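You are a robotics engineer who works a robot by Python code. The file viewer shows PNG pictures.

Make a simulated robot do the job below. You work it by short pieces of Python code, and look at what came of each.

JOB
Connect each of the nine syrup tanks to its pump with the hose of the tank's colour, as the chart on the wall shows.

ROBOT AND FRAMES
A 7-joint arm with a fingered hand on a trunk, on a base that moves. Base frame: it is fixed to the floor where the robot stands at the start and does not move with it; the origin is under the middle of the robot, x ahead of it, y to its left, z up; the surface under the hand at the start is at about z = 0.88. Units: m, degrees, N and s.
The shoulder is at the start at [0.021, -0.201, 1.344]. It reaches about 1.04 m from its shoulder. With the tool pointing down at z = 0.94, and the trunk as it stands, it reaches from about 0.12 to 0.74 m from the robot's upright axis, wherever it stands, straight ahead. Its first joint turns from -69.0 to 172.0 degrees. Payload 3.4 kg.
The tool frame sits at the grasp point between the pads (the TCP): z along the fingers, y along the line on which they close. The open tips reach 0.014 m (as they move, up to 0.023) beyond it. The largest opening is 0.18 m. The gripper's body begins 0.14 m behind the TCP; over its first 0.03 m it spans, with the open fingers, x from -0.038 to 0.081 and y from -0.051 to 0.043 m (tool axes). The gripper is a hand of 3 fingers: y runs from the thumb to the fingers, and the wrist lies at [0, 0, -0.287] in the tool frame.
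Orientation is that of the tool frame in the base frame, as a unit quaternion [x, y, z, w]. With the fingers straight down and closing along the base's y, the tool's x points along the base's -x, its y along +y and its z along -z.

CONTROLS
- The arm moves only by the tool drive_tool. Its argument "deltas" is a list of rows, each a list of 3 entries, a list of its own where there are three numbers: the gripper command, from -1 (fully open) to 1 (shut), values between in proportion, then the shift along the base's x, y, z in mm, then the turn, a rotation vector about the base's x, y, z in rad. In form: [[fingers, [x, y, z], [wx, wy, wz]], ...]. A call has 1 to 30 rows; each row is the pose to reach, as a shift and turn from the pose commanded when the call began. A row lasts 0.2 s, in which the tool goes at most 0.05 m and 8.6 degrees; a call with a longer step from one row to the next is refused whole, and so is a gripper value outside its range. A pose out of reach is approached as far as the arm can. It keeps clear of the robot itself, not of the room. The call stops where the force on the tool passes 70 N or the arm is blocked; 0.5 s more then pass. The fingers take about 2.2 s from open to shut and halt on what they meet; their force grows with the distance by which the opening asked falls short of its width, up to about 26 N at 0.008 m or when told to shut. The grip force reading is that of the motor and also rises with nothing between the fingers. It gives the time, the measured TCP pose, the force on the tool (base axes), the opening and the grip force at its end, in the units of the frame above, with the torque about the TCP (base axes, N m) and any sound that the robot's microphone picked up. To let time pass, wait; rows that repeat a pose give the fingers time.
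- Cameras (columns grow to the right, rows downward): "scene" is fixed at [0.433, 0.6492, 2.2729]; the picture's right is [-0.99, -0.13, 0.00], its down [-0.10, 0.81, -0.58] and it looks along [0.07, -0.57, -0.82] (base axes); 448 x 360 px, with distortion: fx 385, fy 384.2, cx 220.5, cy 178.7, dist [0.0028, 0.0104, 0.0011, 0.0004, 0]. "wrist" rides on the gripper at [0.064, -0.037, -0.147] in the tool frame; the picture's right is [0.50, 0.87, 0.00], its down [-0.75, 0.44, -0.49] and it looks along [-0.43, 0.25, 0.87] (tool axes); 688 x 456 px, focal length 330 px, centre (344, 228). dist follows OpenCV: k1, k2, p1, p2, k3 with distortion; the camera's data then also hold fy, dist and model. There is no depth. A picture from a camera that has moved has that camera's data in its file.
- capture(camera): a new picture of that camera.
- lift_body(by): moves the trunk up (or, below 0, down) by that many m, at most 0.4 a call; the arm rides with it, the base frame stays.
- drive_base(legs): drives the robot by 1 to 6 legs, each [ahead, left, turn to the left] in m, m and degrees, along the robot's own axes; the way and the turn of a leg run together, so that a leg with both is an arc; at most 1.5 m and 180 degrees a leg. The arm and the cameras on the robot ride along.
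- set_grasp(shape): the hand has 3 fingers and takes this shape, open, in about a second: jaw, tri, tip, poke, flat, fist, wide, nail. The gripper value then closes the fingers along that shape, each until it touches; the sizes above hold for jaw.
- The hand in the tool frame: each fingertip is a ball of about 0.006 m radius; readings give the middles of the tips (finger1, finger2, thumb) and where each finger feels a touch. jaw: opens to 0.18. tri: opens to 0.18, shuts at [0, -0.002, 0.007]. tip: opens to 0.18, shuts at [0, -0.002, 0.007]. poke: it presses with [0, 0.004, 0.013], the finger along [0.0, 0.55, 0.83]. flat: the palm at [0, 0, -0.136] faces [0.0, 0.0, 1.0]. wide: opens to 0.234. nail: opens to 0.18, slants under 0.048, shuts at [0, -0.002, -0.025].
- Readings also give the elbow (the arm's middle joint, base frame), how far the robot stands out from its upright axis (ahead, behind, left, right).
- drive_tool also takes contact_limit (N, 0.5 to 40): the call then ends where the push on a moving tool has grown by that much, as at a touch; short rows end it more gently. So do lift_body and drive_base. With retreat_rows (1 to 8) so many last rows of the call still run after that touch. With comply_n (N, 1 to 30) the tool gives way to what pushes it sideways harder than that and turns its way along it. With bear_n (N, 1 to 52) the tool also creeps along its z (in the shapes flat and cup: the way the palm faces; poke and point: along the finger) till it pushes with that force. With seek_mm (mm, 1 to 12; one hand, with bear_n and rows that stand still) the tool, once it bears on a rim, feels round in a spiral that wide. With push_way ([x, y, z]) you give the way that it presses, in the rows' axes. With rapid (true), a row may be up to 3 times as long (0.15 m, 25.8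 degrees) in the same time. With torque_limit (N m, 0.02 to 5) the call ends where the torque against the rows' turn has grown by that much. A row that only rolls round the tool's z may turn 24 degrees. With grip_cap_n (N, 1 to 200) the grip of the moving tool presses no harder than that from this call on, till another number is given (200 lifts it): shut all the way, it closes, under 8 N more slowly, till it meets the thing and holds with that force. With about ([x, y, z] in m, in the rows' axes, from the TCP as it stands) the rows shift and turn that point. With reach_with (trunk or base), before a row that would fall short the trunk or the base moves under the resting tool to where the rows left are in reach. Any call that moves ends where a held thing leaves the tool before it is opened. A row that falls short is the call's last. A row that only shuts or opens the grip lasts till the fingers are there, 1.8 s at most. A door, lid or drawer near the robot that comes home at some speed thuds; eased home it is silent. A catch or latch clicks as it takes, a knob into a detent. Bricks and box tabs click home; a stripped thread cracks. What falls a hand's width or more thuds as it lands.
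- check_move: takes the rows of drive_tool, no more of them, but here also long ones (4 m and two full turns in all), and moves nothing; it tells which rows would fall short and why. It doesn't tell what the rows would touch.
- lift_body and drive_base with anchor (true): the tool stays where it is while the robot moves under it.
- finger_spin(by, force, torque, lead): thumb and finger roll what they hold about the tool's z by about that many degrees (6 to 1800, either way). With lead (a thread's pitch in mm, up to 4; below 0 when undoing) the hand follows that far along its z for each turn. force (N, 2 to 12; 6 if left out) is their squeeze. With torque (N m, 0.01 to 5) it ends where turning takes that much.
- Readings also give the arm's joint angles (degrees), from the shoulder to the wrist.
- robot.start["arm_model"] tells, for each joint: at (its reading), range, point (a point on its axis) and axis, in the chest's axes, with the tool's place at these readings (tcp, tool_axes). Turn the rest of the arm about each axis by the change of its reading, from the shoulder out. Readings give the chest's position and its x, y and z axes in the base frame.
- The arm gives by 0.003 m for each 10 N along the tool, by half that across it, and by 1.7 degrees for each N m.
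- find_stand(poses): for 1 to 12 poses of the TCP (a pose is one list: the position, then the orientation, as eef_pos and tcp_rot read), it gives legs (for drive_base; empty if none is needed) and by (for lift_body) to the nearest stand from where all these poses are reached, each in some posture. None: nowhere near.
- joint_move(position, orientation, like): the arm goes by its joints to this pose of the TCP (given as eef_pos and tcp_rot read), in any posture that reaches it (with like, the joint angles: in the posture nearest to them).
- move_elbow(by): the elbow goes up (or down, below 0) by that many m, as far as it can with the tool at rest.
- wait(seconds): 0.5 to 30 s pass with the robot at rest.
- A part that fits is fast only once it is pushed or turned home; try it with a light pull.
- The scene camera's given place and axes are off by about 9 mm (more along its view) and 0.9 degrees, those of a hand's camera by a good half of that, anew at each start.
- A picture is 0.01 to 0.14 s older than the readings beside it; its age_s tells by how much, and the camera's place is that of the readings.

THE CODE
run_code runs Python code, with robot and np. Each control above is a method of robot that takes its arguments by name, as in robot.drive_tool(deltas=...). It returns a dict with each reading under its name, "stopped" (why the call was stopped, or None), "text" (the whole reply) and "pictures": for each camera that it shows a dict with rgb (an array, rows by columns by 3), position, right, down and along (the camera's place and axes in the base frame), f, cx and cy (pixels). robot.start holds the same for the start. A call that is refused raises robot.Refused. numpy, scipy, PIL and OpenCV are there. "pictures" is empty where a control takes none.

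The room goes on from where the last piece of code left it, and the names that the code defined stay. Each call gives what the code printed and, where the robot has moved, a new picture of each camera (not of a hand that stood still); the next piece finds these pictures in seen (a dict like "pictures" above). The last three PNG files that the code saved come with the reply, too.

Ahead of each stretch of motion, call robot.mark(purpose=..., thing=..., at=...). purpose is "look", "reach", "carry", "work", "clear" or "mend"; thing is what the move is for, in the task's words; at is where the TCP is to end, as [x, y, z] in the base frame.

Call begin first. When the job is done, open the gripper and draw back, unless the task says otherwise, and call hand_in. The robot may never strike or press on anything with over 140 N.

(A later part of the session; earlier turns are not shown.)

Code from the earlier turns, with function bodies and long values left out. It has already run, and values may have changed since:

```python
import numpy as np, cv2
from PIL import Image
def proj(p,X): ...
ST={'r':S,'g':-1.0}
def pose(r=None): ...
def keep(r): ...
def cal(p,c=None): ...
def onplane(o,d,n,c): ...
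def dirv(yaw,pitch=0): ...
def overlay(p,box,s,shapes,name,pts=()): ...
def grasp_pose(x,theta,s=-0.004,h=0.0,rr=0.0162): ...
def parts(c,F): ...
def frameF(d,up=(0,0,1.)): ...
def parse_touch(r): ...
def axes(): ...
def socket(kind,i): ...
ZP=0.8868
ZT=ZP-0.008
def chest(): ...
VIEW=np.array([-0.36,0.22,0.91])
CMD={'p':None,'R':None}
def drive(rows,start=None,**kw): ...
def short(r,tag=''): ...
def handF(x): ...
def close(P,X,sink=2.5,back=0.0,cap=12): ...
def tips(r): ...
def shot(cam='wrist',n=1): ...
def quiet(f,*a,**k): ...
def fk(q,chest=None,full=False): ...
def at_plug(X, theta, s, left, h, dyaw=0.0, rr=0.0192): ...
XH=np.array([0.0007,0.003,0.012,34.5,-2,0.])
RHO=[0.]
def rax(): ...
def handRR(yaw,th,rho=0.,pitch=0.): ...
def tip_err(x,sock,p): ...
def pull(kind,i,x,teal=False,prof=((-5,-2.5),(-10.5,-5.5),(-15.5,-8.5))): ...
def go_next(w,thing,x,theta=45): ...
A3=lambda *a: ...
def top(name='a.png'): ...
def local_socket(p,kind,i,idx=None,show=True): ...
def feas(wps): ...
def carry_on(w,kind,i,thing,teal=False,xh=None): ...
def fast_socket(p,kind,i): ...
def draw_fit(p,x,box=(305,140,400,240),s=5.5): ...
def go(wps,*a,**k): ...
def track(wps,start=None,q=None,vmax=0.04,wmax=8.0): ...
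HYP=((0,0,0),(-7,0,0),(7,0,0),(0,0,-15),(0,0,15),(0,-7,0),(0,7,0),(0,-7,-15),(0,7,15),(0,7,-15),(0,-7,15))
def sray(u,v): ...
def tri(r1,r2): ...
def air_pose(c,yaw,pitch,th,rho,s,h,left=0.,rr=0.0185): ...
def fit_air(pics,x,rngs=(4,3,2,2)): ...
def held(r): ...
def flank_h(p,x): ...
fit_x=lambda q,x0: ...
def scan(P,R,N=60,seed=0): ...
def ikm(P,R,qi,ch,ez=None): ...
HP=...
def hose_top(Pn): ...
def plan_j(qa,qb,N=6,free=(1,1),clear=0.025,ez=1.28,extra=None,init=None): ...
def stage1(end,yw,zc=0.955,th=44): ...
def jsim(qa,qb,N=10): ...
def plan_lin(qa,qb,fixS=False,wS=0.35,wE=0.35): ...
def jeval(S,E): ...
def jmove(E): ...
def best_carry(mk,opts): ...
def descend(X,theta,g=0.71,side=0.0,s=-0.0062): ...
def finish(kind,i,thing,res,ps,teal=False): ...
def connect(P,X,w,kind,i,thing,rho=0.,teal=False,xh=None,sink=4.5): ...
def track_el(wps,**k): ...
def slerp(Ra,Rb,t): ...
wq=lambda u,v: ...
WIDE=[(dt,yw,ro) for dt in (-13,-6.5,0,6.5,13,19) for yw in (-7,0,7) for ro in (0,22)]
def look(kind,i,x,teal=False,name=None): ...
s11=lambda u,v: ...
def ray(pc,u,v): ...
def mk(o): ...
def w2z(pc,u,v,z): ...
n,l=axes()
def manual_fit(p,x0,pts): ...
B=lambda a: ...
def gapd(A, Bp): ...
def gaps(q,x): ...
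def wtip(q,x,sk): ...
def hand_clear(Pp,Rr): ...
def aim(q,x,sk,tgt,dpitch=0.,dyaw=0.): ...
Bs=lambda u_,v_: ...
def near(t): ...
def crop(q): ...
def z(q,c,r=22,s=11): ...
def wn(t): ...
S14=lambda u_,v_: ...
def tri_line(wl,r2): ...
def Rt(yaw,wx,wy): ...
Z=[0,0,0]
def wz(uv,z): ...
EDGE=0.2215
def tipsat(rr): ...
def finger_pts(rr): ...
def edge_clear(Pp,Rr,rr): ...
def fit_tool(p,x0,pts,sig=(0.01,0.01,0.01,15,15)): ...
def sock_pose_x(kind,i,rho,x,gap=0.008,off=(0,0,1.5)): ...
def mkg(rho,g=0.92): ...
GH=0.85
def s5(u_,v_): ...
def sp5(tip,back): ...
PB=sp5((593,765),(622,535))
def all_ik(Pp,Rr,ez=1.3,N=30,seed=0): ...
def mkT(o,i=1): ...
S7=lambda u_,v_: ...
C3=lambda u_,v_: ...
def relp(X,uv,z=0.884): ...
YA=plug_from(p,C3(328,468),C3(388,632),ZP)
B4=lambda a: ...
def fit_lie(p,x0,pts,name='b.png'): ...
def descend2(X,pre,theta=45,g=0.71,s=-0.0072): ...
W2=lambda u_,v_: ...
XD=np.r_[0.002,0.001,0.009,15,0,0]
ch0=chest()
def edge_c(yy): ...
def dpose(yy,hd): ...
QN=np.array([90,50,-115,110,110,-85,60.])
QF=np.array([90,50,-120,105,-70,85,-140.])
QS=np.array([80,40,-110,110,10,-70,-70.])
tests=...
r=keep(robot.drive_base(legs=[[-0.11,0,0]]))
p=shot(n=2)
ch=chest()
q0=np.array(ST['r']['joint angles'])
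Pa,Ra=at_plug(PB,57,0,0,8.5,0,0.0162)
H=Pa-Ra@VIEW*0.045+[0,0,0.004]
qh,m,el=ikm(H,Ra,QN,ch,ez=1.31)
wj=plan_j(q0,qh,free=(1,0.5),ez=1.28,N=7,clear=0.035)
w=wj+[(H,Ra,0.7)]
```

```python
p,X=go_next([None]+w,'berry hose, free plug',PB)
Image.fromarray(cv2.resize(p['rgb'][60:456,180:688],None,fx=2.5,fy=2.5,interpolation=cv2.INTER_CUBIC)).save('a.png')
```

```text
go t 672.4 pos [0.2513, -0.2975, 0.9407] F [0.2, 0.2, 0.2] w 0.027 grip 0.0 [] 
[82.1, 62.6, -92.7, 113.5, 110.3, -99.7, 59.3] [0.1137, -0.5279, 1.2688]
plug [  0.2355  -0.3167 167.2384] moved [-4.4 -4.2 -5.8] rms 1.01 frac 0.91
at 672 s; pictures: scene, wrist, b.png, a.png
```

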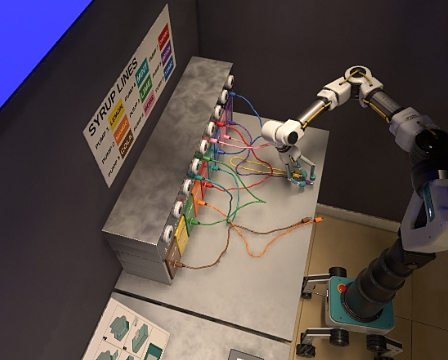

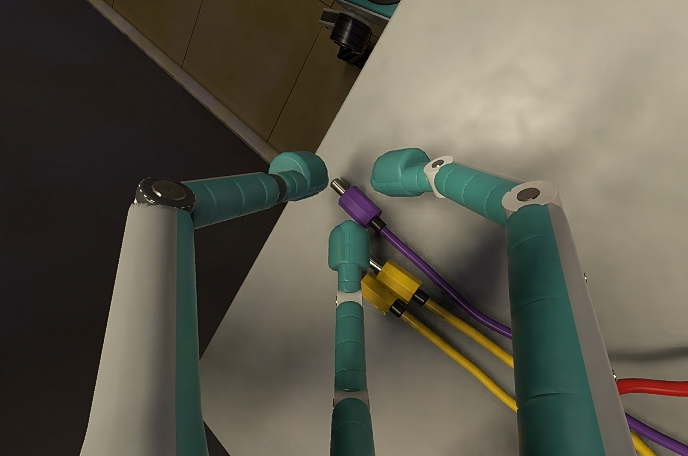

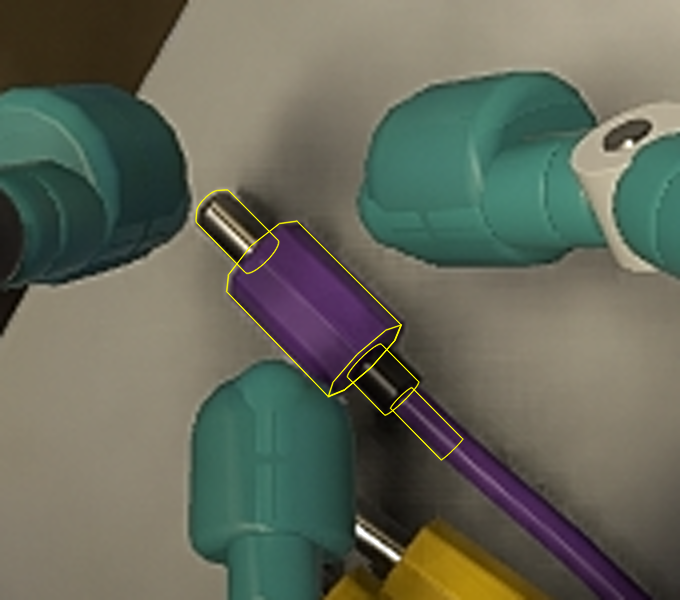

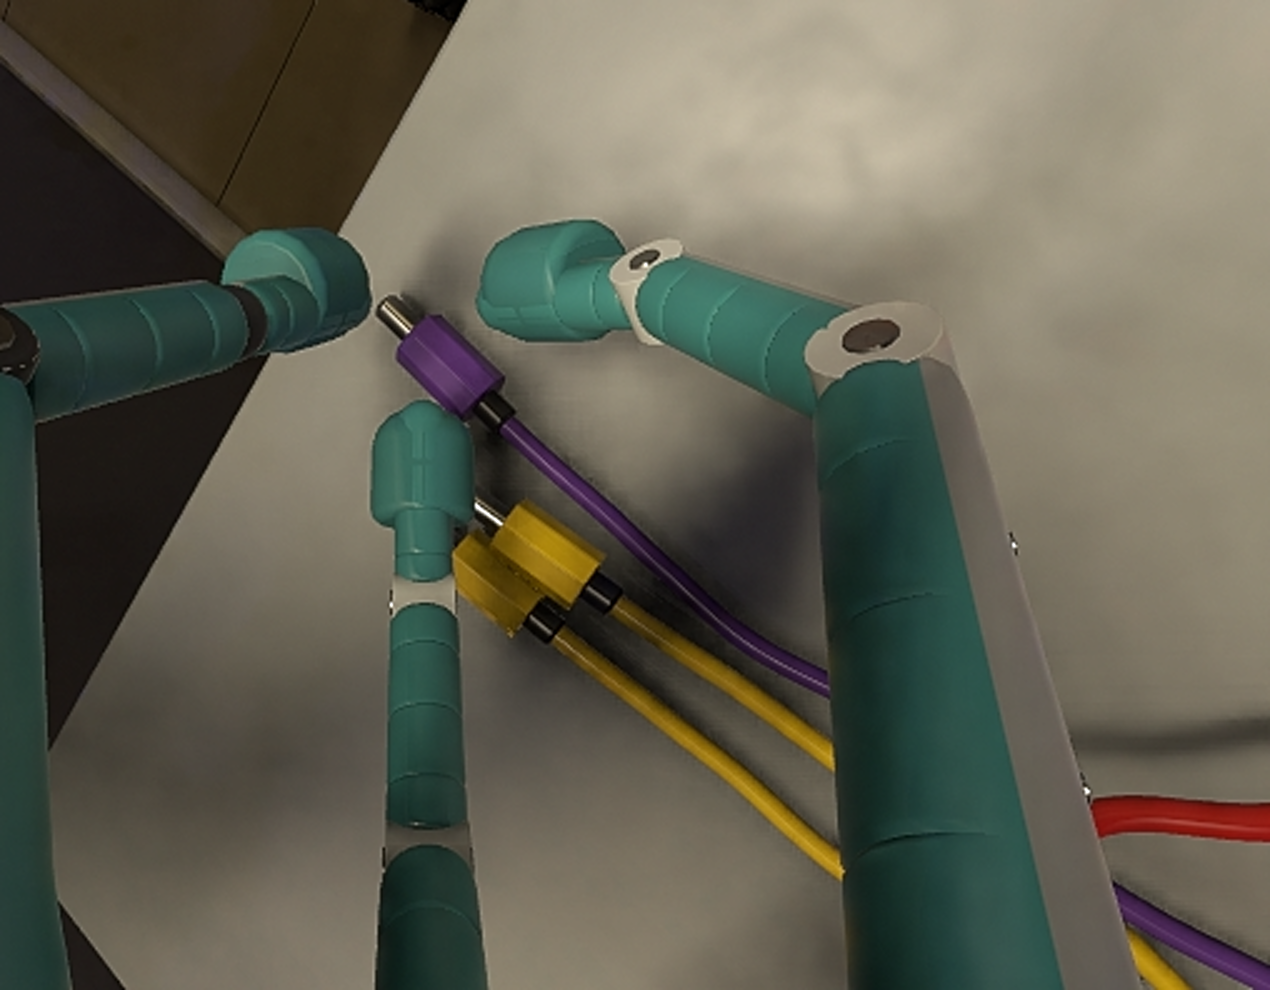

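```python
pw=cal(p);C25=lambda u_,v_:(180+(u_+.5)/2.5-.5,60+(v_+.5)/2.5-.5)
print('edge',[round(float(w2z(pw,*C25(*uv),ZT)@n),4) for uv in ((465,5),(345,225),(262,370),(60,730))])
def pinch_lying(X,th,s,pre=None):
    P,R=grasp_pose(X,th,s=s)
    r=go((pre or [(P+[0,0,0.022],R,0.71)])+[(P+[0,0,0.005],R,0.71)],vmax=0.014,tag='over')
    r=go([(P+[0,0,-0.006],R,0.71)],vmax=0.002,ease=False,contact_limit=2.5,tag='touch')
    p_,Rm=pose();h=[float(round((p_+Rm@np.array(t))[2]-ZT,4)) for t in r['fingertips']];print('   tip heights',h)
    if max(h[:2])>0.0125: return None
    r=close(P,X,sink=2.0,cap=11);return r if held(r) else None
def hang_rows(X,th,s,cE,hd,lift=0.004,mids=()):
    # carry the pinched plug until its middle is at cE (x,y), beyond the edge
    p0,R0_=pose();Pe,Re=air_pose(np.r_[cE,0.874],hd,-14,th-6,0,s,0.5,rr=0.0162)
    Pm,Rm=air_pose(np.r_[cE-dirv(hd)[:2]*0.022,ZP+0.002],hd,-3,th-2,0,s,0.5,rr=0.0162)
    return [(p0+dirv(X[2])*0.006+[0,0,lift+0.002],R0_,GH)]+list(mids)+[(Pm,Rm,GH),(Pe,Re,GH)]
def air_fit(p,c0,hd,name='b.png'):
    pw=cal(p);out=[]
    for dz in (0,-0.008):
        for pt in (-15,-30):
            try: x_,rms,cnt=fit_air([p],np.r_[c0+[0,0,dz],hd,pt,6],rngs=(9,6,4,3,2,2));out.append((rms-cnt[0]*0.004,x_,rms,cnt))
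            except Exception as e: pass
    _,xc,rms,cnt=min(out,key=lambda a:a[0]);print(xc.round(4),round(rms,2),cnt,'overhang %.1f'%((EDGE-xc[:3]@n)*1000),[o[1][2:5].round(3).tolist() for o in out])
    u_=proj(pw,xc[:3])[0].round().astype(int);overlay(p,(u_[0]-80,max(u_[1]-75,0),u_[0]+85,u_[1]+90),5,list(parts(xc[:3],frameF(dirv(xc[3],xc[4]))).values()),name);return xc
cE=np.array([(EDGE-0.054-0.1323*0.293)/0.9912,-0.293]);print(cE)
robot.mark(purpose='reach',thing='berry hose, free plug',at=grasp_pose(X,55,s=0.002)[0].tolist())
r=pinch_lying(X,55,0.002)
if r is not None:
    w=hang_rows(X,55,2,cE,169);robot.mark(purpose='carry',thing='berry hose plug, out over the edge for a grip from below',at=w[-1][0].tolist())
    r=go(w,vmax=0.022,tag='out');tips(r);pB=shot()
    r=drive([[0.76,Z,Z],[0.69,Z,Z],[0.69,Z,Z],[0.69,Z,Z]]);short(r,'open')
pS=top('a.png');p=shot(n=2);Image.fromarray(cv2.resize(p['rgb'][100:400,240:560],None,fx=3,fy=3,interpolation=cv2.INTER_CUBIC)).save('c.png')
```

```text
edge [0.2214, 0.2219, 0.2211, 0.22]
[ 0.1299 -0.293 ]
over t 673.9 pos [0.2322, -0.3174, 0.903] F [0.1, 1.0, -1.0] w 0.0265 grip 0.1 [] 
touch t 675.3 pos [0.2314, -0.3177, 0.8997] F [0.6, -0.6, 1.4] w 0.0255 grip 0.0 ['touch: [[0.0143, 0.0128, 0.0144], [-0.0133, 0.0132, 0.0148], -]'] STOP: stopped in row 5: the force on the tool changed by as much as was asked; the commanded pose now lies on the ro
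   tip heights [0.0104, 0.0108, 0.026]
close t 676.8 pos [0.2317, -0.3148, 0.8967] F [0.5, 0.3, 1.1] w 0.022 grip 11.2 ['mean force: [0.36, 0.07, 0.08]', 'touch: [[0.0076, 0.0042, 0.0055], [-0.0086, 0.0053, 0.0055], [0.0, -0.007, 0.0037]]'] 
   tips [[12.3, 3.6, 5.4], [-13.5, 4.8, 4.3], [-0.6, -9.9, 3.7]] D 14.1
out t 678.8 pos [0.1229, -0.2911, 0.8821] F [1.1, -0.9, 0.1] w 0.0199 grip 10.7 ['touch: [[0.0074, 0.005, 0.0055], [-0.0089, 0.0053, 0.0064], [0.0004, -0.0058, 0.0042]]'] 
   tips [[12.1, 5.7, 6.3], [-13.3, 5.3, 5.5], [0.2, -9.8, 4.8]] D 15.3
open t 680.5 pos [0.1228, -0.2911, 0.882] F [0.2, 0.7, 0.6] w 0.028 grip 0.0 ['mean force: [-0.13, -0.05, -0.02]']
at 681 s; pictures: scene, wrist, a.png, c.png
```

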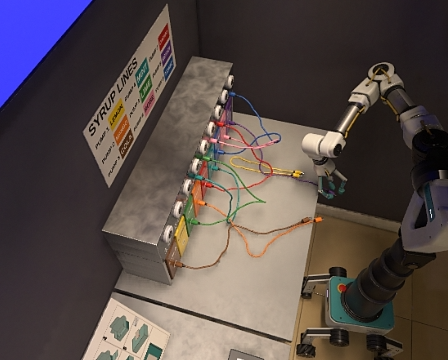

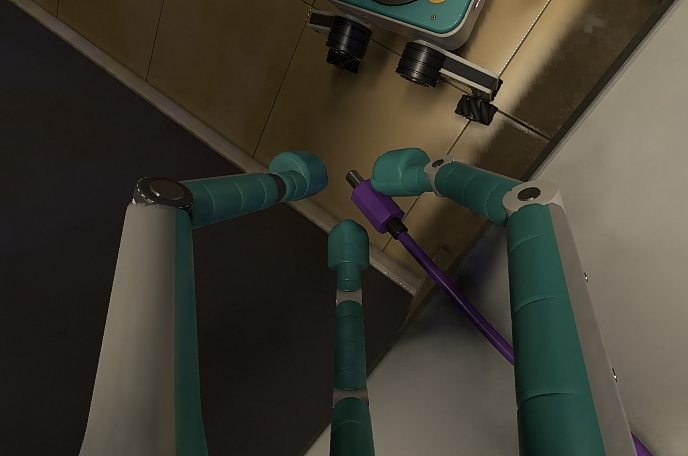

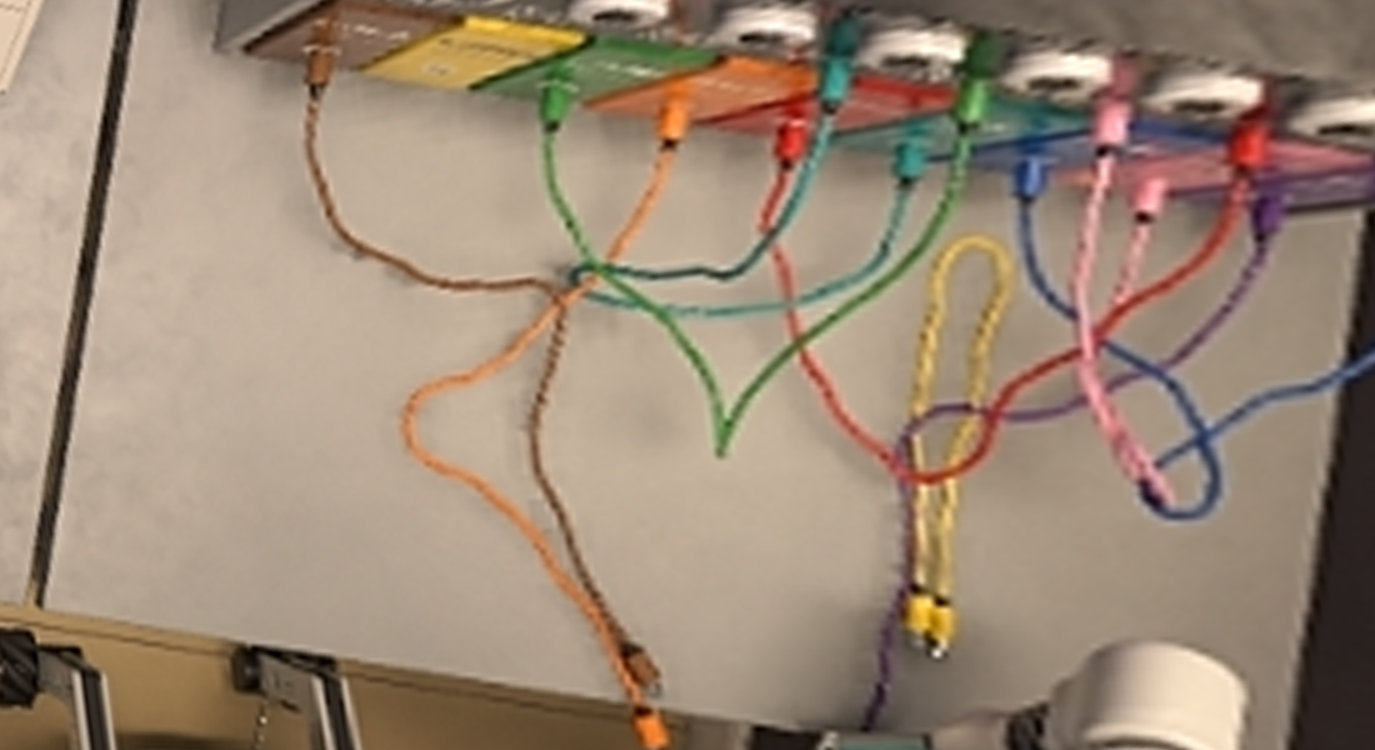

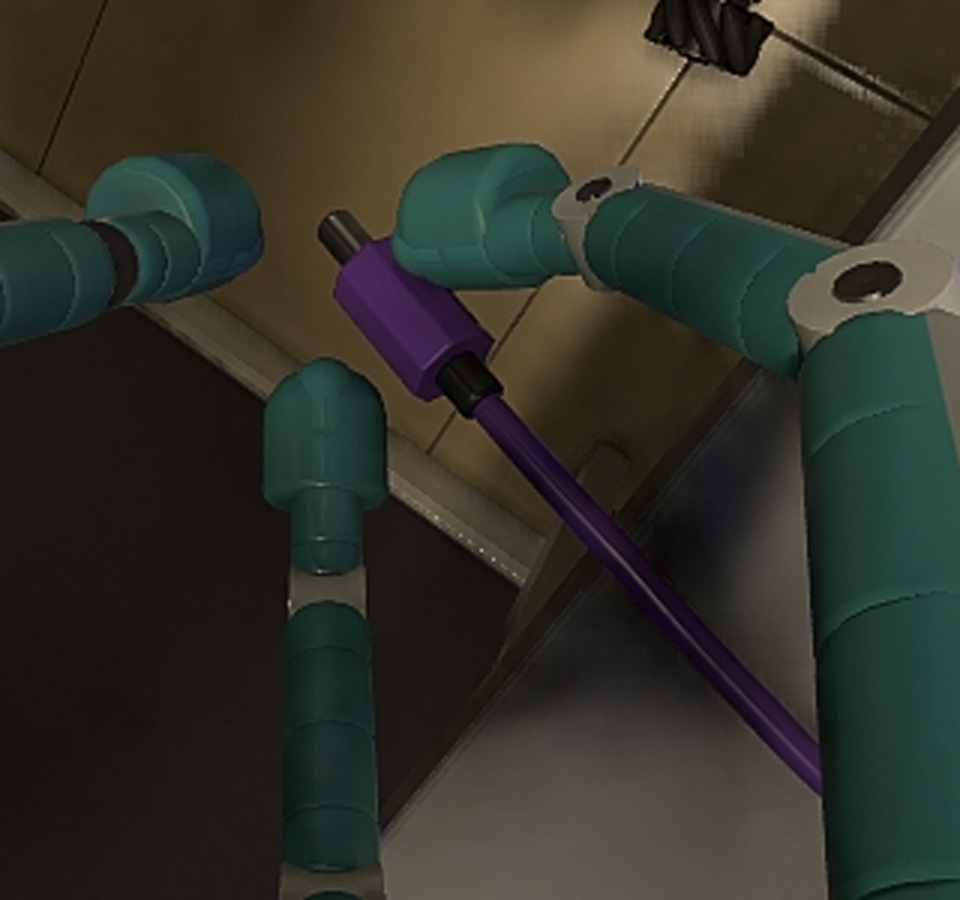

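```python
pw=cal(p);c0=w2z(pw,378,207,0.867);xc=air_fit(p,c0,165)
# check: hose at the edge
C3=lambda u_,v_:(240+(u_+.5)/3-.5,100+(v_+.5)/3-.5)
o,d=ray(pw,*C3(612,553));Eh=onplane(o,d,n,0.2225);print('hose at edge',Eh.round(4),'dir from there',np.degrees(np.arctan2(*(xc[:2]-Eh[:2])[::-1]))%360,np.degrees(np.arctan2(xc[2]-Eh[2],np.linalg.norm(xc[:2]-Eh[:2]))))
for th in (33,36,40):
    print(th,[(s_,h_,float(round(edge_clear(*air_pose(xc[:3],xc[3]+2,xc[4],th,0,s_,h_,rr=0.0152),0.0195),1))) for s_ in (-5.5,) for h_ in (-6,-7.5,-9)])
```

```text
[  0.1325  -0.2908   0.8657 166.719  -24.7984  17.519 ] 0.24 [118] overhang 51.7 [[0.866, 166.719, -24.798], [0.866, 167.11, -25.679], [0.865, 164.996, -21.399], [0.866, 167.084, -25.59]]
hose at edge [ 0.1828 -0.3121  0.8668] dir from there 157.13655776599109 -1.1725671829305664
33 [(-5.5, -6, 3.9), (-5.5, -7.5, 2.6), (-5.5, -9, 1.5)]
36 [(-5.5, -6, 5.7), (-5.5, -7.5, 4.6), (-5.5, -9, 3.3)]
40 [(-5.5, -6, 8.1), (-5.5, -7.5, 6.9), (-5.5, -9, 5.7)]
at 681 s; pictures: b.png
```

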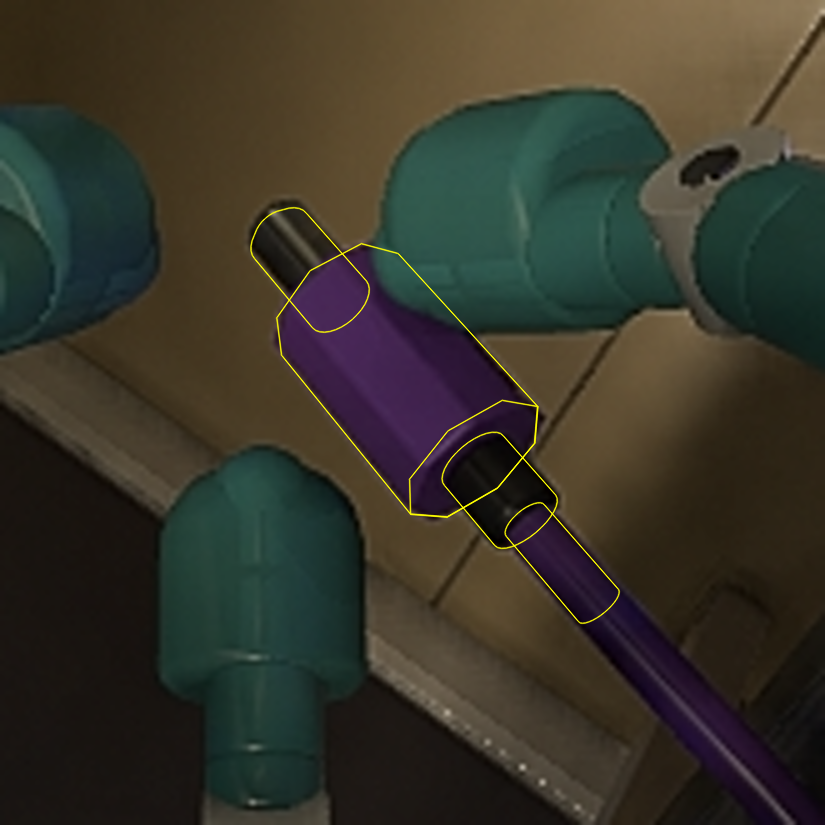

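```python
def deep_pose(xc): return air_pose(xc[:3],xc[3]+1.5,xc[4],36,0,-5.8,-7.5,rr=0.0152)
Pg,Rg=deep_pose(xc);XD=np.r_[0.0015,0.0012,0.009,17,0,0];GD=0.92
def mkp(rho,g=GD):
    P1,R1=sock_pose_x('pump',8,rho,XD,gap=0.007,off=(0,0,2.0))
    W=[(Pg+[0.002,0,0.02],handRR(170,60),g),(Pg+[0.012,-0.015,0.065],handRR(176,57),g)]
    for x_,y_,z_,yw,th,ro in ((0.165,-0.41,0.975,200,53,0.1),(0.21,-0.52,1.02,238,48,0.3),(0.30,-0.575,1.09,280,40,0.6),(0.41,-0.545,1.145,318,29,0.9),(0.50,-0.49,1.145,343,21,1)):
        W.append((A3(x_,y_,z_),handRR(yw,th,ro*rho),g))
    return W+[(P1-n*0.02+[0,0,0.004],R1,g),(P1,R1,g)]
for rho in (0,15,30):
    wc=mkp(rho);print(rho,end=' ');Q=track_el([(Pg,Rg,0.69)]+wc)
wc=mkp(15);Q,_,_=track([(Pg,Rg,0.69)]+wc);ch=chest()
for q in Q[::3]:
    p_,R_,J,_=fk(q,ch,True);Pn=p_+HP[:,:3]@R_.T;print(p_.round(3),q.round(0),'low %.3f'%(Pn[:,2]-HP[:,3]).min(),'wall %.3f'%min((Pn@l+0.696-HP[:,3]).min(),J[3]@l+0.696-0.06),'T9 %.2f'%np.linalg.norm(p_-[0.58,-0.563,0.94]))
```

```text
0 err 0.000 dq [12.  5. 13.  9. 11. 10. 12.] margin 0 q2 74..95 elbow z min 1.25 end [-0.   -0.58  1.32] wrist-rack 0.311 [ 119.   80. -145.  110.  -15.  -35.  -66.] every row is in reach
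15 err 0.000 dq [11.  4. 12.  8.  8. 10. 10.] margin 0 q2 74..89 elbow z min 1.25 end [ 0.01 -0.57  1.32] wrist-rack 0.304 [ 118.   78. -146.  112.  -13.  -43.  -81.] every row is in reach
30 err 0.000 dq [11.  3. 12.  8.  7.  9. 10.] margin 0 q2 71..83 elbow z min 1.25 end [ 0.03 -0.57  1.33] wrist-rack 0.294 [ 116.   75. -146.  112.  -13.  -51.  -93.] every row is in reach
[ 0.12  -0.287  0.884] [ 71.  78. -96. 138.  94. -86.  70.] low 0.857 wall 0.071 T9 0.54
[ 0.151 -0.312  0.941] [ 78.  74. -92. 131. 107. -99.  60.] low 0.915 wall 0.084 T9 0.50
[ 0.166 -0.413  0.976] [  81.   76.  -91.  126.  102. -114.   32.] low 0.951 wall 0.078 T9 0.44
[ 0.191 -0.488  1.003] [ 109.   75. -123.  126.   92. -115.    6.] low 0.978 wall 0.080 T9 0.40
[ 0.226 -0.537  1.034] [ 123.   74. -138.  129.   78. -115.  -18.] low 1.009 wall 0.079 T9 0.37
[ 0.276 -0.57   1.074] [ 129.   76. -144.  132.   60. -114.  -43.] low 1.049 wall 0.071 T9 0.33
[ 0.332 -0.571  1.112] [ 132.   80. -147.  135.   41. -109.  -65.] low 1.088 wall 0.062 T9 0.30
[ 0.396 -0.55   1.144] [ 132.   85. -147.  136.   23.  -96.  -86.] low 1.119 wall 0.053 T9 0.27
[ 0.467 -0.509  1.145] [ 128.   89. -147.  132.    7.  -72.  -96.] low 1.111 wall 0.048 T9 0.24
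[ 0.564 -0.467  1.127] [ 120.   81. -146.  115.  -12.  -44.  -84.] low 1.086 wall 0.060 T9 0.21
at 681 s; pictures: scene, wrist
```

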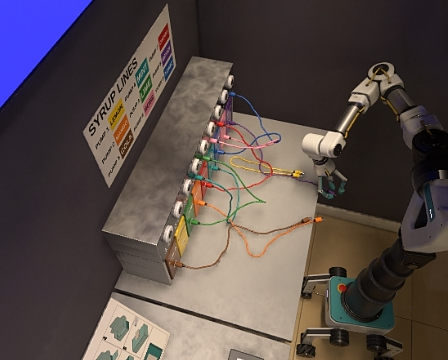

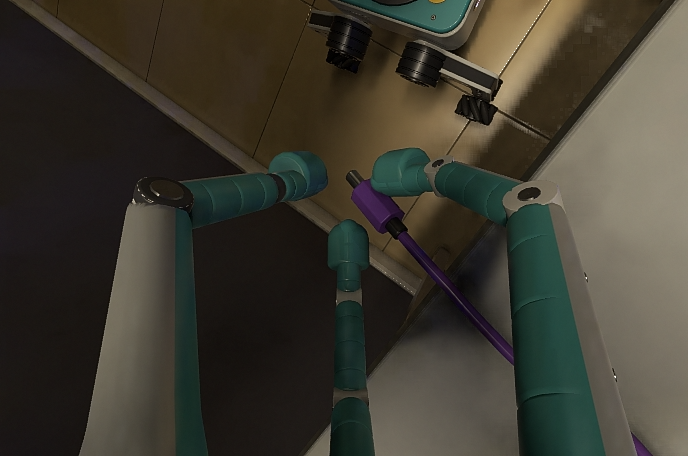

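```python
def mkp(rho,g=GD,ths=(66,66,57,40,25)):
    P1,R1=sock_pose_x('pump',8,rho,XD,gap=0.007,off=(0,0,2.0))
    W=[(Pg+[0.002,0,0.02],handRR(170,61),g),(Pg+[0.014,-0.018,0.062],handRR(177,63),g)]
    for (x_,y_,z_,yw,ro),th in zip(((0.185,-0.41,0.965,202,0.0),(0.24,-0.51,1.0,240,0.1),(0.32,-0.56,1.07,283,0.4),(0.41,-0.54,1.135,321,0.8),(0.50,-0.49,1.145,344,1)),ths):
        W.append((A3(x_,y_,z_),handRR(yw,th,ro*rho),g))
    return W+[(P1-n*0.02+[0,0,0.004],R1,g),(P1,R1,g)]
wc=mkp(15);Q=track_el([(Pg,Rg,0.69)]+wc)
for q in Q[::3]:
    p_,R_,J,_=fk(q,ch,True);Pn=p_+HP[:,:3]@R_.T;print(p_.round(3),q.round(0),'low %.3f'%(Pn[:,2]-HP[:,3]).min(),'wall %.3f'%min((Pn@l+0.696-HP[:,3]).min(),J[3]@l+0.696-0.06),'hook %.3f'%(np.linalg.norm(Pn[:,None]-np.array([[0.385,-0.39,1.05],[0.385,-0.43,1.05],[0.46,-0.47,1.06]]),axis=2)-HP[:,3:]).min())
def deep_grip(xc,thing):
    Pg,Rg=deep_pose(xc);Pm,Rm=air_pose(xc[:3],xc[3]+1,xc[4],33,0,-2,7,rr=0.0152)
    robot.mark(purpose='reach',thing=thing,at=Pg.tolist())
    r=go([(Pm,Rm,0.69),(Pg,Rg,0.69)],vmax=0.007,wmax=4,tag='under')
    r=drive([[0.77,[0,0,-0.7],Z],[0.85,[0,0,-1],Z],[GD,[0,0,-1],Z],[GD,[0,0,-1],Z]],grip_cap_n=16);short(r,'close');tips(r)
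    p=shot();x=fit_wide(p,np.r_[0.001,0.001,0.009,29,0,0],False,hyp=WIDE,span=10,sy=4);p['x']=x
    F0=handF(np.r_[x[:5],0]);fh=flank_h(p,x);print((x[:3]*1000).round(1),x[3:].round(1),p['fit'],'tips',((p['tips']-x[:3])@F0*1000).round(1).tolist(),fh)
    Image.fromarray(draw_fit(p,p['xraw'],s=7)).save('b.png');return x,fh
x,fh=deep_grip(xc,'berry hose, free plug')
```

```text
err 0.000 dq [ 4.  3.  3.  8. 11. 10. 11.] margin 5 q2 75..89 elbow z min 1.25 end [-0.   -0.58  1.27] wrist-rack 0.317 [ 76.  81. -99. 112.  -9. -43. -93.] every row is in reach
[ 0.12  -0.287  0.884] [ 71.  78. -96. 138.  94. -86.  70.] low 0.857 wall 0.071 hook 0.121
[ 0.154 -0.315  0.937] [ 78.  77. -91. 136. 101. -96.  60.] low 0.911 wall 0.074 hook 0.128
[ 0.185 -0.41   0.965] [  81.   82.  -90.  133.   94. -105.   30.] low 0.939 wall 0.062 hook 0.102
[ 0.218 -0.48   0.986] [  82.   84.  -90.  129.   85. -108.   -0.] low 0.960 wall 0.057 hook 0.090
[ 0.255 -0.524  1.012] [  84.   84.  -90.  127.   75. -109.  -27.] low 0.985 wall 0.057 hook 0.071
[ 0.297 -0.555  1.05 ] [  86.   84.  -89.  127.   66. -110.  -52.] low 1.024 wall 0.058 hook 0.064
[ 0.341 -0.558  1.088] [  87.   84.  -90.  130.   54. -107.  -73.] low 1.063 wall 0.057 hook 0.064
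[ 0.387 -0.547  1.126] [ 87.  86. -91. 134.  40. -98. -91.] low 1.102 wall 0.053 hook 0.075
[ 0.446 -0.521  1.141] [  84.   89.  -94.  134.   23.  -79. -102.] low 1.118 wall 0.048 hook 0.075
[ 0.529 -0.476  1.139] [  79.   86.  -98.  124.    1.  -54. -100.] low 1.102 wall 0.052 hook 0.067
under t 681.9 pos [0.1375, -0.2918, 0.8705] F [0.1, -0.7, 0.5] w 0.0281 grip 0.1 [] 
close t 683.6 pos [0.1374, -0.2919, 0.8703] F [0.2, 0.2, 0.5] w 0.0215 grip 15.7 ['mean force: [0.22, 0.28, -0.14]', 'touch: [[0.0064, 0.0053, 0.0053], [-0.0094, 0.0047, 0.0047], [-0.0016, -0.0075, 0.0061]]'] 
   tips [[9.8, 5.0, 4.9], [-12.6, 6.3, 6.4], [-0.1, -11.6, 4.9]] D 17.2
[-0.9  1.6  7.4] [25.9 -0.3 15.4] (165, 0.37) tips [[-3.7, -10.8, -2.0], [-3.0, 11.7, -3.8], [3.5, -0.8, 13.0]] (np.float64(-1.4876934664818613), np.float64(-3.619995114795051))
at 684 s; pictures: scene, wrist, b.png
```

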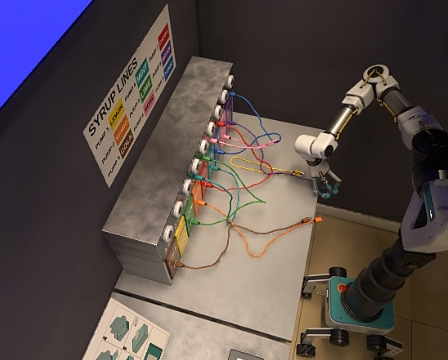

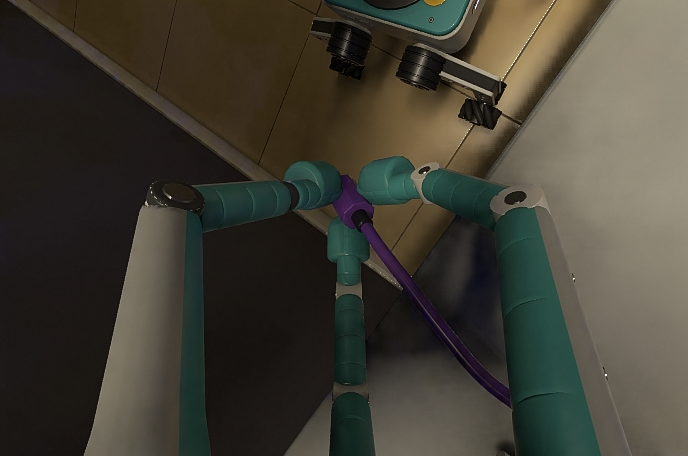

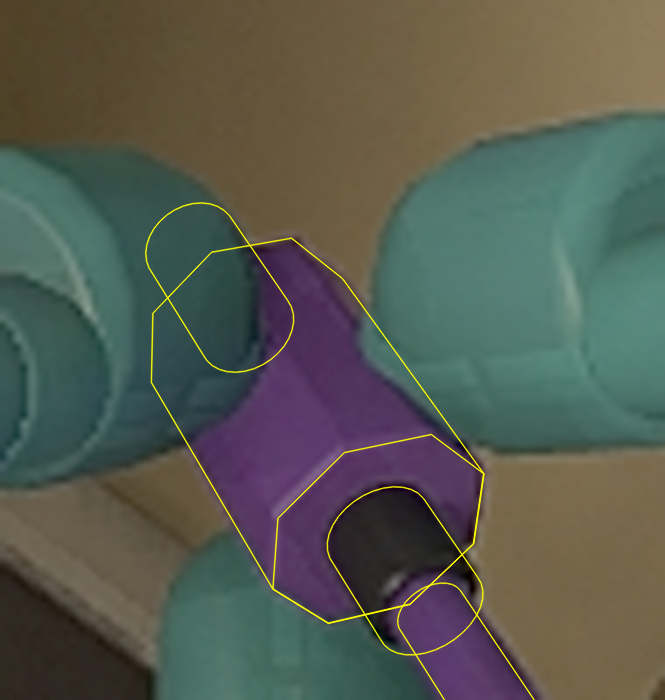

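```python
_look0=look;_finish0=finish
def look_deep(kind,i,x,teal=False,name=None):
    p=shot();sk=fast_socket(p,kind,i)
    if x is XH or x is None: x=fit_wide(p,np.r_[0.0005,0.001,0.0085,17,0,0],teal,hyp=[(dt,yw,ro) for dt in (-7,0,7,14) for yw in (-7,0,7) for ro in (0,22)],span=9,sy=4)
    else: x=fit_wide(p,np.r_[x[:3],np.clip(x[3],8,45),np.clip(x[4],-12,12),0],teal,hyp=HYP,span=8,sy=3.5)
    e,a=tip_err(x,sk,p);p['x']=x
    t=parse_touch(p['r']);F0=handF(np.r_[x[:5],0]);h=[None if b is None else ((np.array(b)-x[:3])@F0*1000).round(1).tolist() for b in t]
    print('look t',p['r']['time'],'x',(x[:3]*1000).round(1),x[3:].round(1),'err',e.round(1),a.round(1),'sock',((sk-socket(kind,i))@np.stack([*axes(),[0,0,1]],1)*1000).round(1),p['ring'],p['fit'],'touch',h)
    return p,sk,x,e,a
def finish_deep(kind,i,thing,res,ps,teal=False):
    sk,x,e,a=res;n,l,u=rax()
    if not(e[0]>3.8 and abs(a[0])<8 and abs(a[1]-1.0)<8 and held(ST['r'])): print('not ready to press');return False,x
    robot.mark(purpose='work',thing=thing,at=(pose()[0]+n*0.01).tolist())
    ex=float(np.clip(7.0-e[0],0,3));lat=float(np.clip(np.radians(a[0]+1)*25,-2.5,2.5));up=float(np.clip(np.radians(a[1])*25,-2.5,1.5))
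    prof=((0,-1),(2.5,-1.2),(6.5,-0.6),(10.5,0.2),(14.5,0.9),(17,1.4),(18.5,1.7))
    r=drive([[GD,(n*(f+ex*min(1,(j+1)/2))+u*(k+up*min(1,(j+1)/2))+l*lat*min(1,(j+1)/2)).tolist(),Z] for j,(f,k) in enumerate(prof)],contact_limit=21,grip_cap_n=200);short(r,'press');tips(r)
    if 'snap' not in r['text']: ps.append(shot());print('NO SNAP');return False,x
    if (r['stopped'] and 'left the tool' in r['stopped']) or r['grip_force']<12: ps.append(shot());print('snapped, fingers slipped off');return True,x
    p,sk,x,e=pull(kind,i,x,teal,((-5,-1.2),(-10.5,-2.4),(-15,-3.5)));ps.append(p);return True,x
def deep_mode(on):
    global look,finish,GH
    look,finish,GH=(look_deep,finish_deep,GD) if on else (_look0,_finish0,0.85)
deep_mode(True);XD=np.r_[0.0,0.0012,0.008,17,0,0];wc=mkp(15);RHO[0]=15
if feas(wc)[0]: ok,x,ps=carry_on(wc,'pump',8,'berry hose plug into pump 8')
```

```text
go t 693.0 pos [0.5815, -0.473, 1.1221] F [0.5, 0.0, -0.3] w 0.0207 grip 11.4 ['touch: [[0.0051, 0.0062, 0.0061], [-0.0081, 0.0048, 0.0053], [-0.0009, -0.0097, 0.0077]]'] 
   tips [[8.5, 6.4, 5.6], [-10.5, 7.8, 5.0], [0.0, -12.7, 6.4]] D 19.8
   cmd-meas [2.6 1.9 1.6] [74.4, 81.5, -97.4, 113.2, -9.4, -43.9, -93.3]
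look t 693.0 x [-0.9 -0.3  7.4] [15.5  3.3 22.7] err [-7.4  2.1 -0.2] [ 3.2 -1.7] sock [-0.2 -1.6  1.1] (22, 67) (162, 0.45) touch [[-3.4, -5.8, -6.0], [-3.0, 7.4, -4.4], [2.8, -0.2, 8.9]]
slide t 695.4 pos [0.5908, -0.4751, 1.1257] F [-0.7, 0.9, -0.6] w 0.0203 grip 13.4 ['touch: [[0.0027, 0.0042, 0.0039], [-0.0038, -0.0007, 0.0038], [0.0004, -0.0117, 0.006]]'] STOP: stopped in row 5: the force on the tool changed by as much as was asked; the commanded pose now lies on the ro
   tips [[3.8, 7.4, 3.7], [-7.8, 2.3, 4.1], [0.3, -16.7, 5.9]] D 21.5
   travel depth 2.1
look t 695.4 x [ 0.2 -0.8 14.6] [ 15.9 -10.1  31.9] err [ 7.4 -6.9  2. ] [-10.2  -1.3] sock [-0.6 -1.9  0.4] (14, 67) (96, 0.57) touch [[-11.0, -4.5, -1.9], [-10.9, 2.2, 2.9], [-5.1, -1.1, 12.9]]
level t 697.6 pos [0.5912, -0.4784, 1.1262] F [-1.9, 0.8, -0.8] w 0.0213 grip 11.6 ['touch: [[0.0066, 0.0049, 0.0041], [-0.0011, -0.0011, 0.0028], [0.0009, -0.0107, 0.0046]]'] 
   tips [[8.8, 8.0, 5.0], [-6.2, 1.0, 3.6], [-0.2, -14.1, 5.3]] D 18.6
look t 697.6 x [ 6.4 -2.6  7.8] [ 10.1 -14.7 -24.3] err [  1.4 -19.5   3.7] [-14.3  -6.4] sock [-1.2 -2.4 -0.3] (1, 68) (166, 0.44) touch [[-4.8, -1.5, -6.7], [-6.9, 5.9, -0.6], [-3.1, 4.9, 8.6]]
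level t 699.7 pos [0.5981, -0.4833, 1.1251] F [0.3, -0.7, 0.0] w 0.0098 grip 14.4 [] STOP: stopped in row 4: the held thing left the tool; the commanded pose is now the measured one
   tips [[4.9, 4.0, 5.9], [-6.6, 2.8, 6.4], [0.3, -9.9, 5.5]] D 13.3
not ready to press
NOT DONE
at 700 s; pictures: scene, wrist, a.png
```

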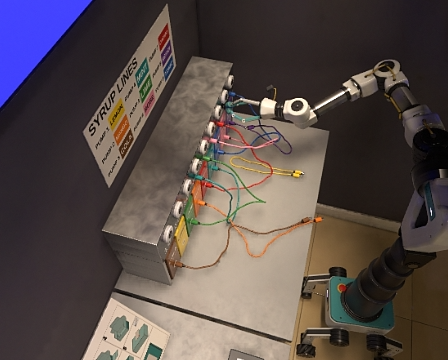

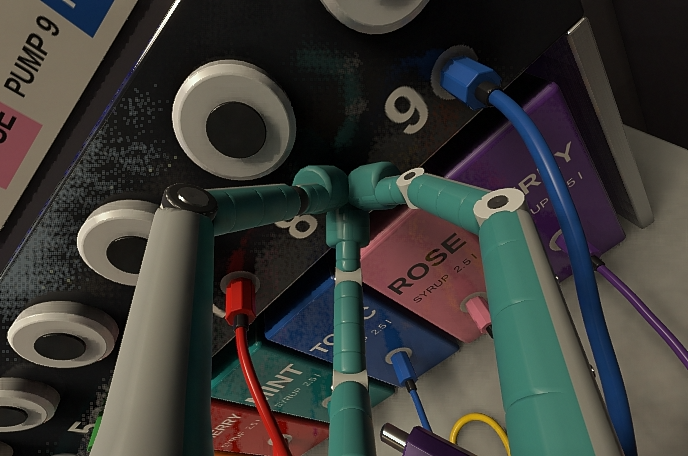

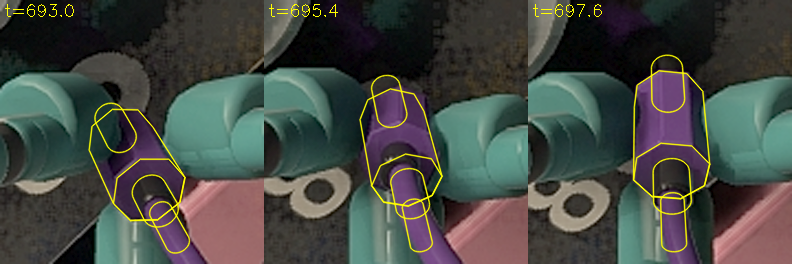

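```python
pS=shot('scene',6);Image.fromarray(pS['rgb'][85:190,215:320]).resize((1260,1260),Image.LANCZOS).save('b.png')
p=shot(n=2);Image.fromarray(p['rgb']).resize((1376,912),Image.LANCZOS).save('c.png');print(ST['r']['text'])
```

```text
time: 699.7
eef_pos: [0.5981, -0.4833, 1.1251]
tcp_rot: [0.577, -0.537, 0.522, -0.325]
ft_force: [0.3, -0.7, 0.0]
moment: [0.01, -0.03, 0.04]
gripper_width: 0.0098
grip_force: 14.4
shape: jaw
fingertips: [[0.0049, 0.004, 0.0059], [-0.0066, 0.0028, 0.0064], [0.0003, -0.0099, 0.0055]]
joint angles: [72.6, 80.7, -96.0, 108.4, -14.8, -39.9, -88.6]
elbow: [0.005, -0.5757, 1.2678]
joints allow a turn about the tool's z of: [360.0, -90.0]
trunk travel left (down, up): [-0.41, 0.132]
robot x, y, heading: [-0.1074, -0.0032, 0.3]
stands out: [0.724, 0.277, 0.238, 0.653]
chest position: [-0.1037, -0.0078, 1.3043]
chest axes: [[0.9999, 0.0, -0.0137], [0.0, 1.0, 0.006], [0.0137, -0.006, 0.9999]]
stopped in row 4: the held thing left the tool; the commanded pose is now the measured one
at 701 s; pictures: b.png, c.png
```

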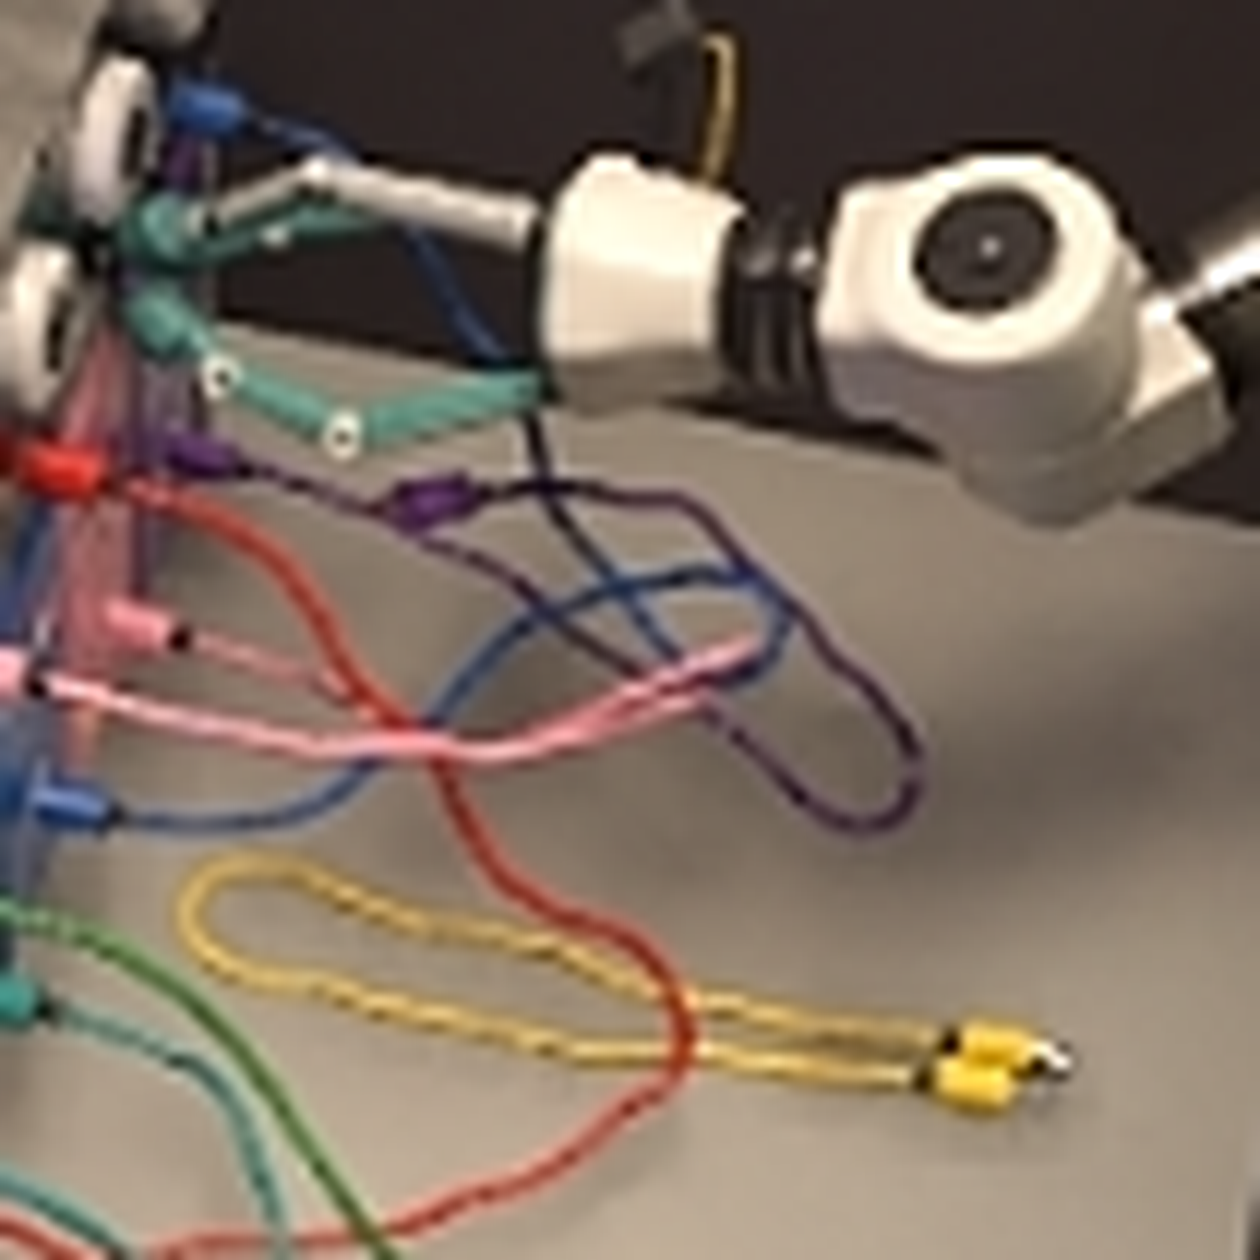

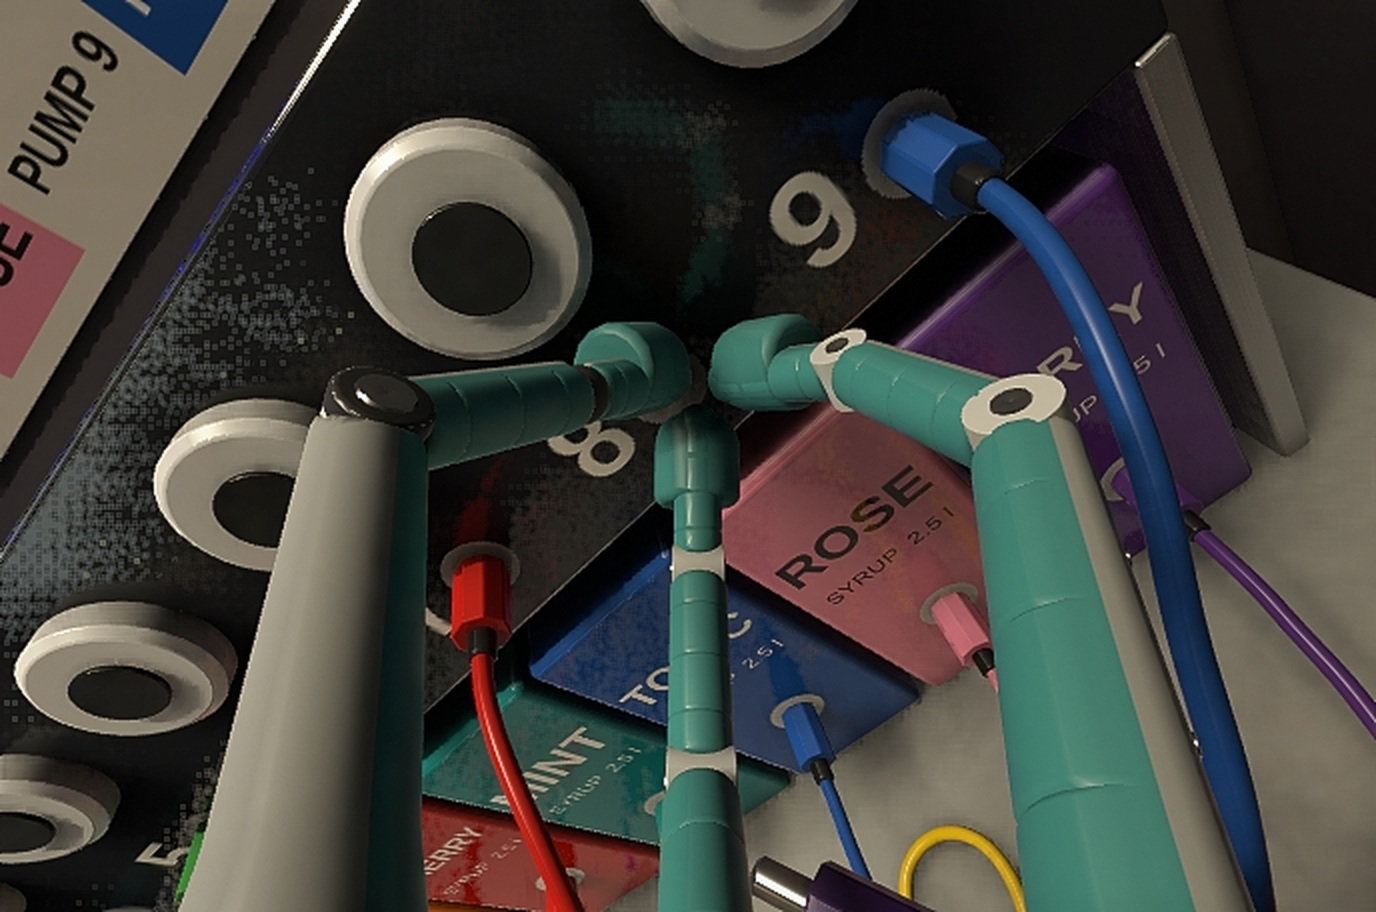

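```python
pw=cal(p);W2=lambda u_,v_:ray(pw,u_/2-.25,v_/2-.25);S12=lambda u_,v_:sray(215+(u_+.5)/12-.5,85+(v_+.5)/12-.5)
print('tip',tri(W2(762,880),S12(372,517)),'front',tri(W2(825,905),S12(397,511)))
print('blue plug',tri(W2(985,190),S12(250,113)),'red plug',tri(W2(482,650),S12(115,478)))
wl=[W2(*a) for a in ((990,195),(1050,255),(1095,330),(1135,430),(1165,540),(1200,680),(1235,800),(1255,912))]
BL=[]
for uv in ((290,130),(350,160),(410,235),(450,300),(490,360),(535,430),(548,490),(590,560)):
    a_,er=tri_line(wl,S12(*uv));BL.append(a_);print(uv,a_.round(3),round(er,4))
for uv in ((432,503),(487,490),(545,485),(680,503),(750,570)):
    o,d=S12(*uv);print(uv,[(o+d*(z_-o[2])/d[2]).round(3).tolist() for z_ in (1.0,1.02,1.04,1.06)])
```

```text
tip (array([ 0.5211, -0.421 ,  1.0745]), np.float64(0.00446804442450551)) front (array([ 0.5115, -0.4297,  1.0687]), np.float64(0.006076836678450955))
blue plug (array([ 0.5863, -0.5655,  1.1112]), np.float64(0.009422294589672277)) red plug (array([ 0.6043, -0.3849,  1.1164]), np.float64(0.007916422451180046))
(290, 130) [ 0.572 -0.559  1.12 ] 0.0022
(350, 160) [ 0.55  -0.553  1.118] 0.0003
(410, 235) [ 0.526 -0.539  1.097] 0.0001
(450, 300) [ 0.509 -0.524  1.082] 0.0
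(490, 360) [ 0.493 -0.509  1.068] 0.0
(535, 430) [ 0.477 -0.493  1.052] 0.003
(548, 490) [ 0.48  -0.491  1.026] 0.0135
(590, 560) [ 0.484 -0.489  0.999] 0.0356
(432, 503) [[0.51, -0.5, 1.0], [0.509, -0.482, 1.02], [0.507, -0.464, 1.04], [0.506, -0.446, 1.06]]
(487, 490) [[0.49, -0.509, 1.0], [0.489, -0.49, 1.02], [0.488, -0.472, 1.04], [0.487, -0.454, 1.06]]
(545, 485) [[0.469, -0.514, 1.0], [0.468, -0.496, 1.02], [0.468, -0.477, 1.04], [0.467, -0.459, 1.06]]
(680, 503) [[0.418, -0.511, 1.0], [0.419, -0.493, 1.02], [0.419, -0.475, 1.04], [0.419, -0.457, 1.06]]
(750, 570) [[0.39, -0.482, 1.0], [0.391, -0.464, 1.02], [0.392, -0.446, 1.04], [0.392, -0.428, 1.06]]
at 701 s; pictures: none, as the robot has not moved
```

```python
pA=p;cP=A3(0.497,-0.442,1.062);Pg,Rg=air_pose(cP,33,10,46,15,-5,-3,rr=0.0152);H=Pg-Rg@VIEW*0.055+[0,0,0.005];p0,Rc=pose();print(H)
w=[(p0-n*0.03+[0,0.002,0.008],Rc,0.75),(A3(0.52,-0.478,1.13),slerp(Rc,Rg,0.5),0.69),(H,Rg,0.69)];Q=track_el(w)
if feas(w)[0]:
    robot.mark(purpose='mend',thing='berry hose, free plug',at=Pg.tolist());r=go(w,vmax=0.03,grip_cap_n=11);print(r['joint angles'])
    p=shot(n=2);Image.fromarray(p['rgb']).resize((1376,912),Image.LANCZOS).save('c.png');pS=shot('scene',4);Image.fromarray(pS['rgb'][85:190,215:320]).resize((1260,1260),Image.LANCZOS).save('b.png')
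```

```text
[ 0.4669 -0.4684  1.116 ]
err 0.000 dq [32. 12. 30.  4. 27. 15. 27.] margin 0 q2 81..117 elbow z min 1.27 end [-0.07 -0.56  1.46] wrist-rack 0.309 [   6.  117.  -36.  121.   67.    4. -165.] every row is in reach
go t 703.4 pos [0.4675, -0.4683, 1.1154] F [0.9, 0.0, 0.0] w 0.0276 grip 0.0 [] 
[6.9, 117.1, -35.0, 122.1, 75.0, 2.4, -172.7]
at 703 s; pictures: scene, wrist, c.png, b.png
```

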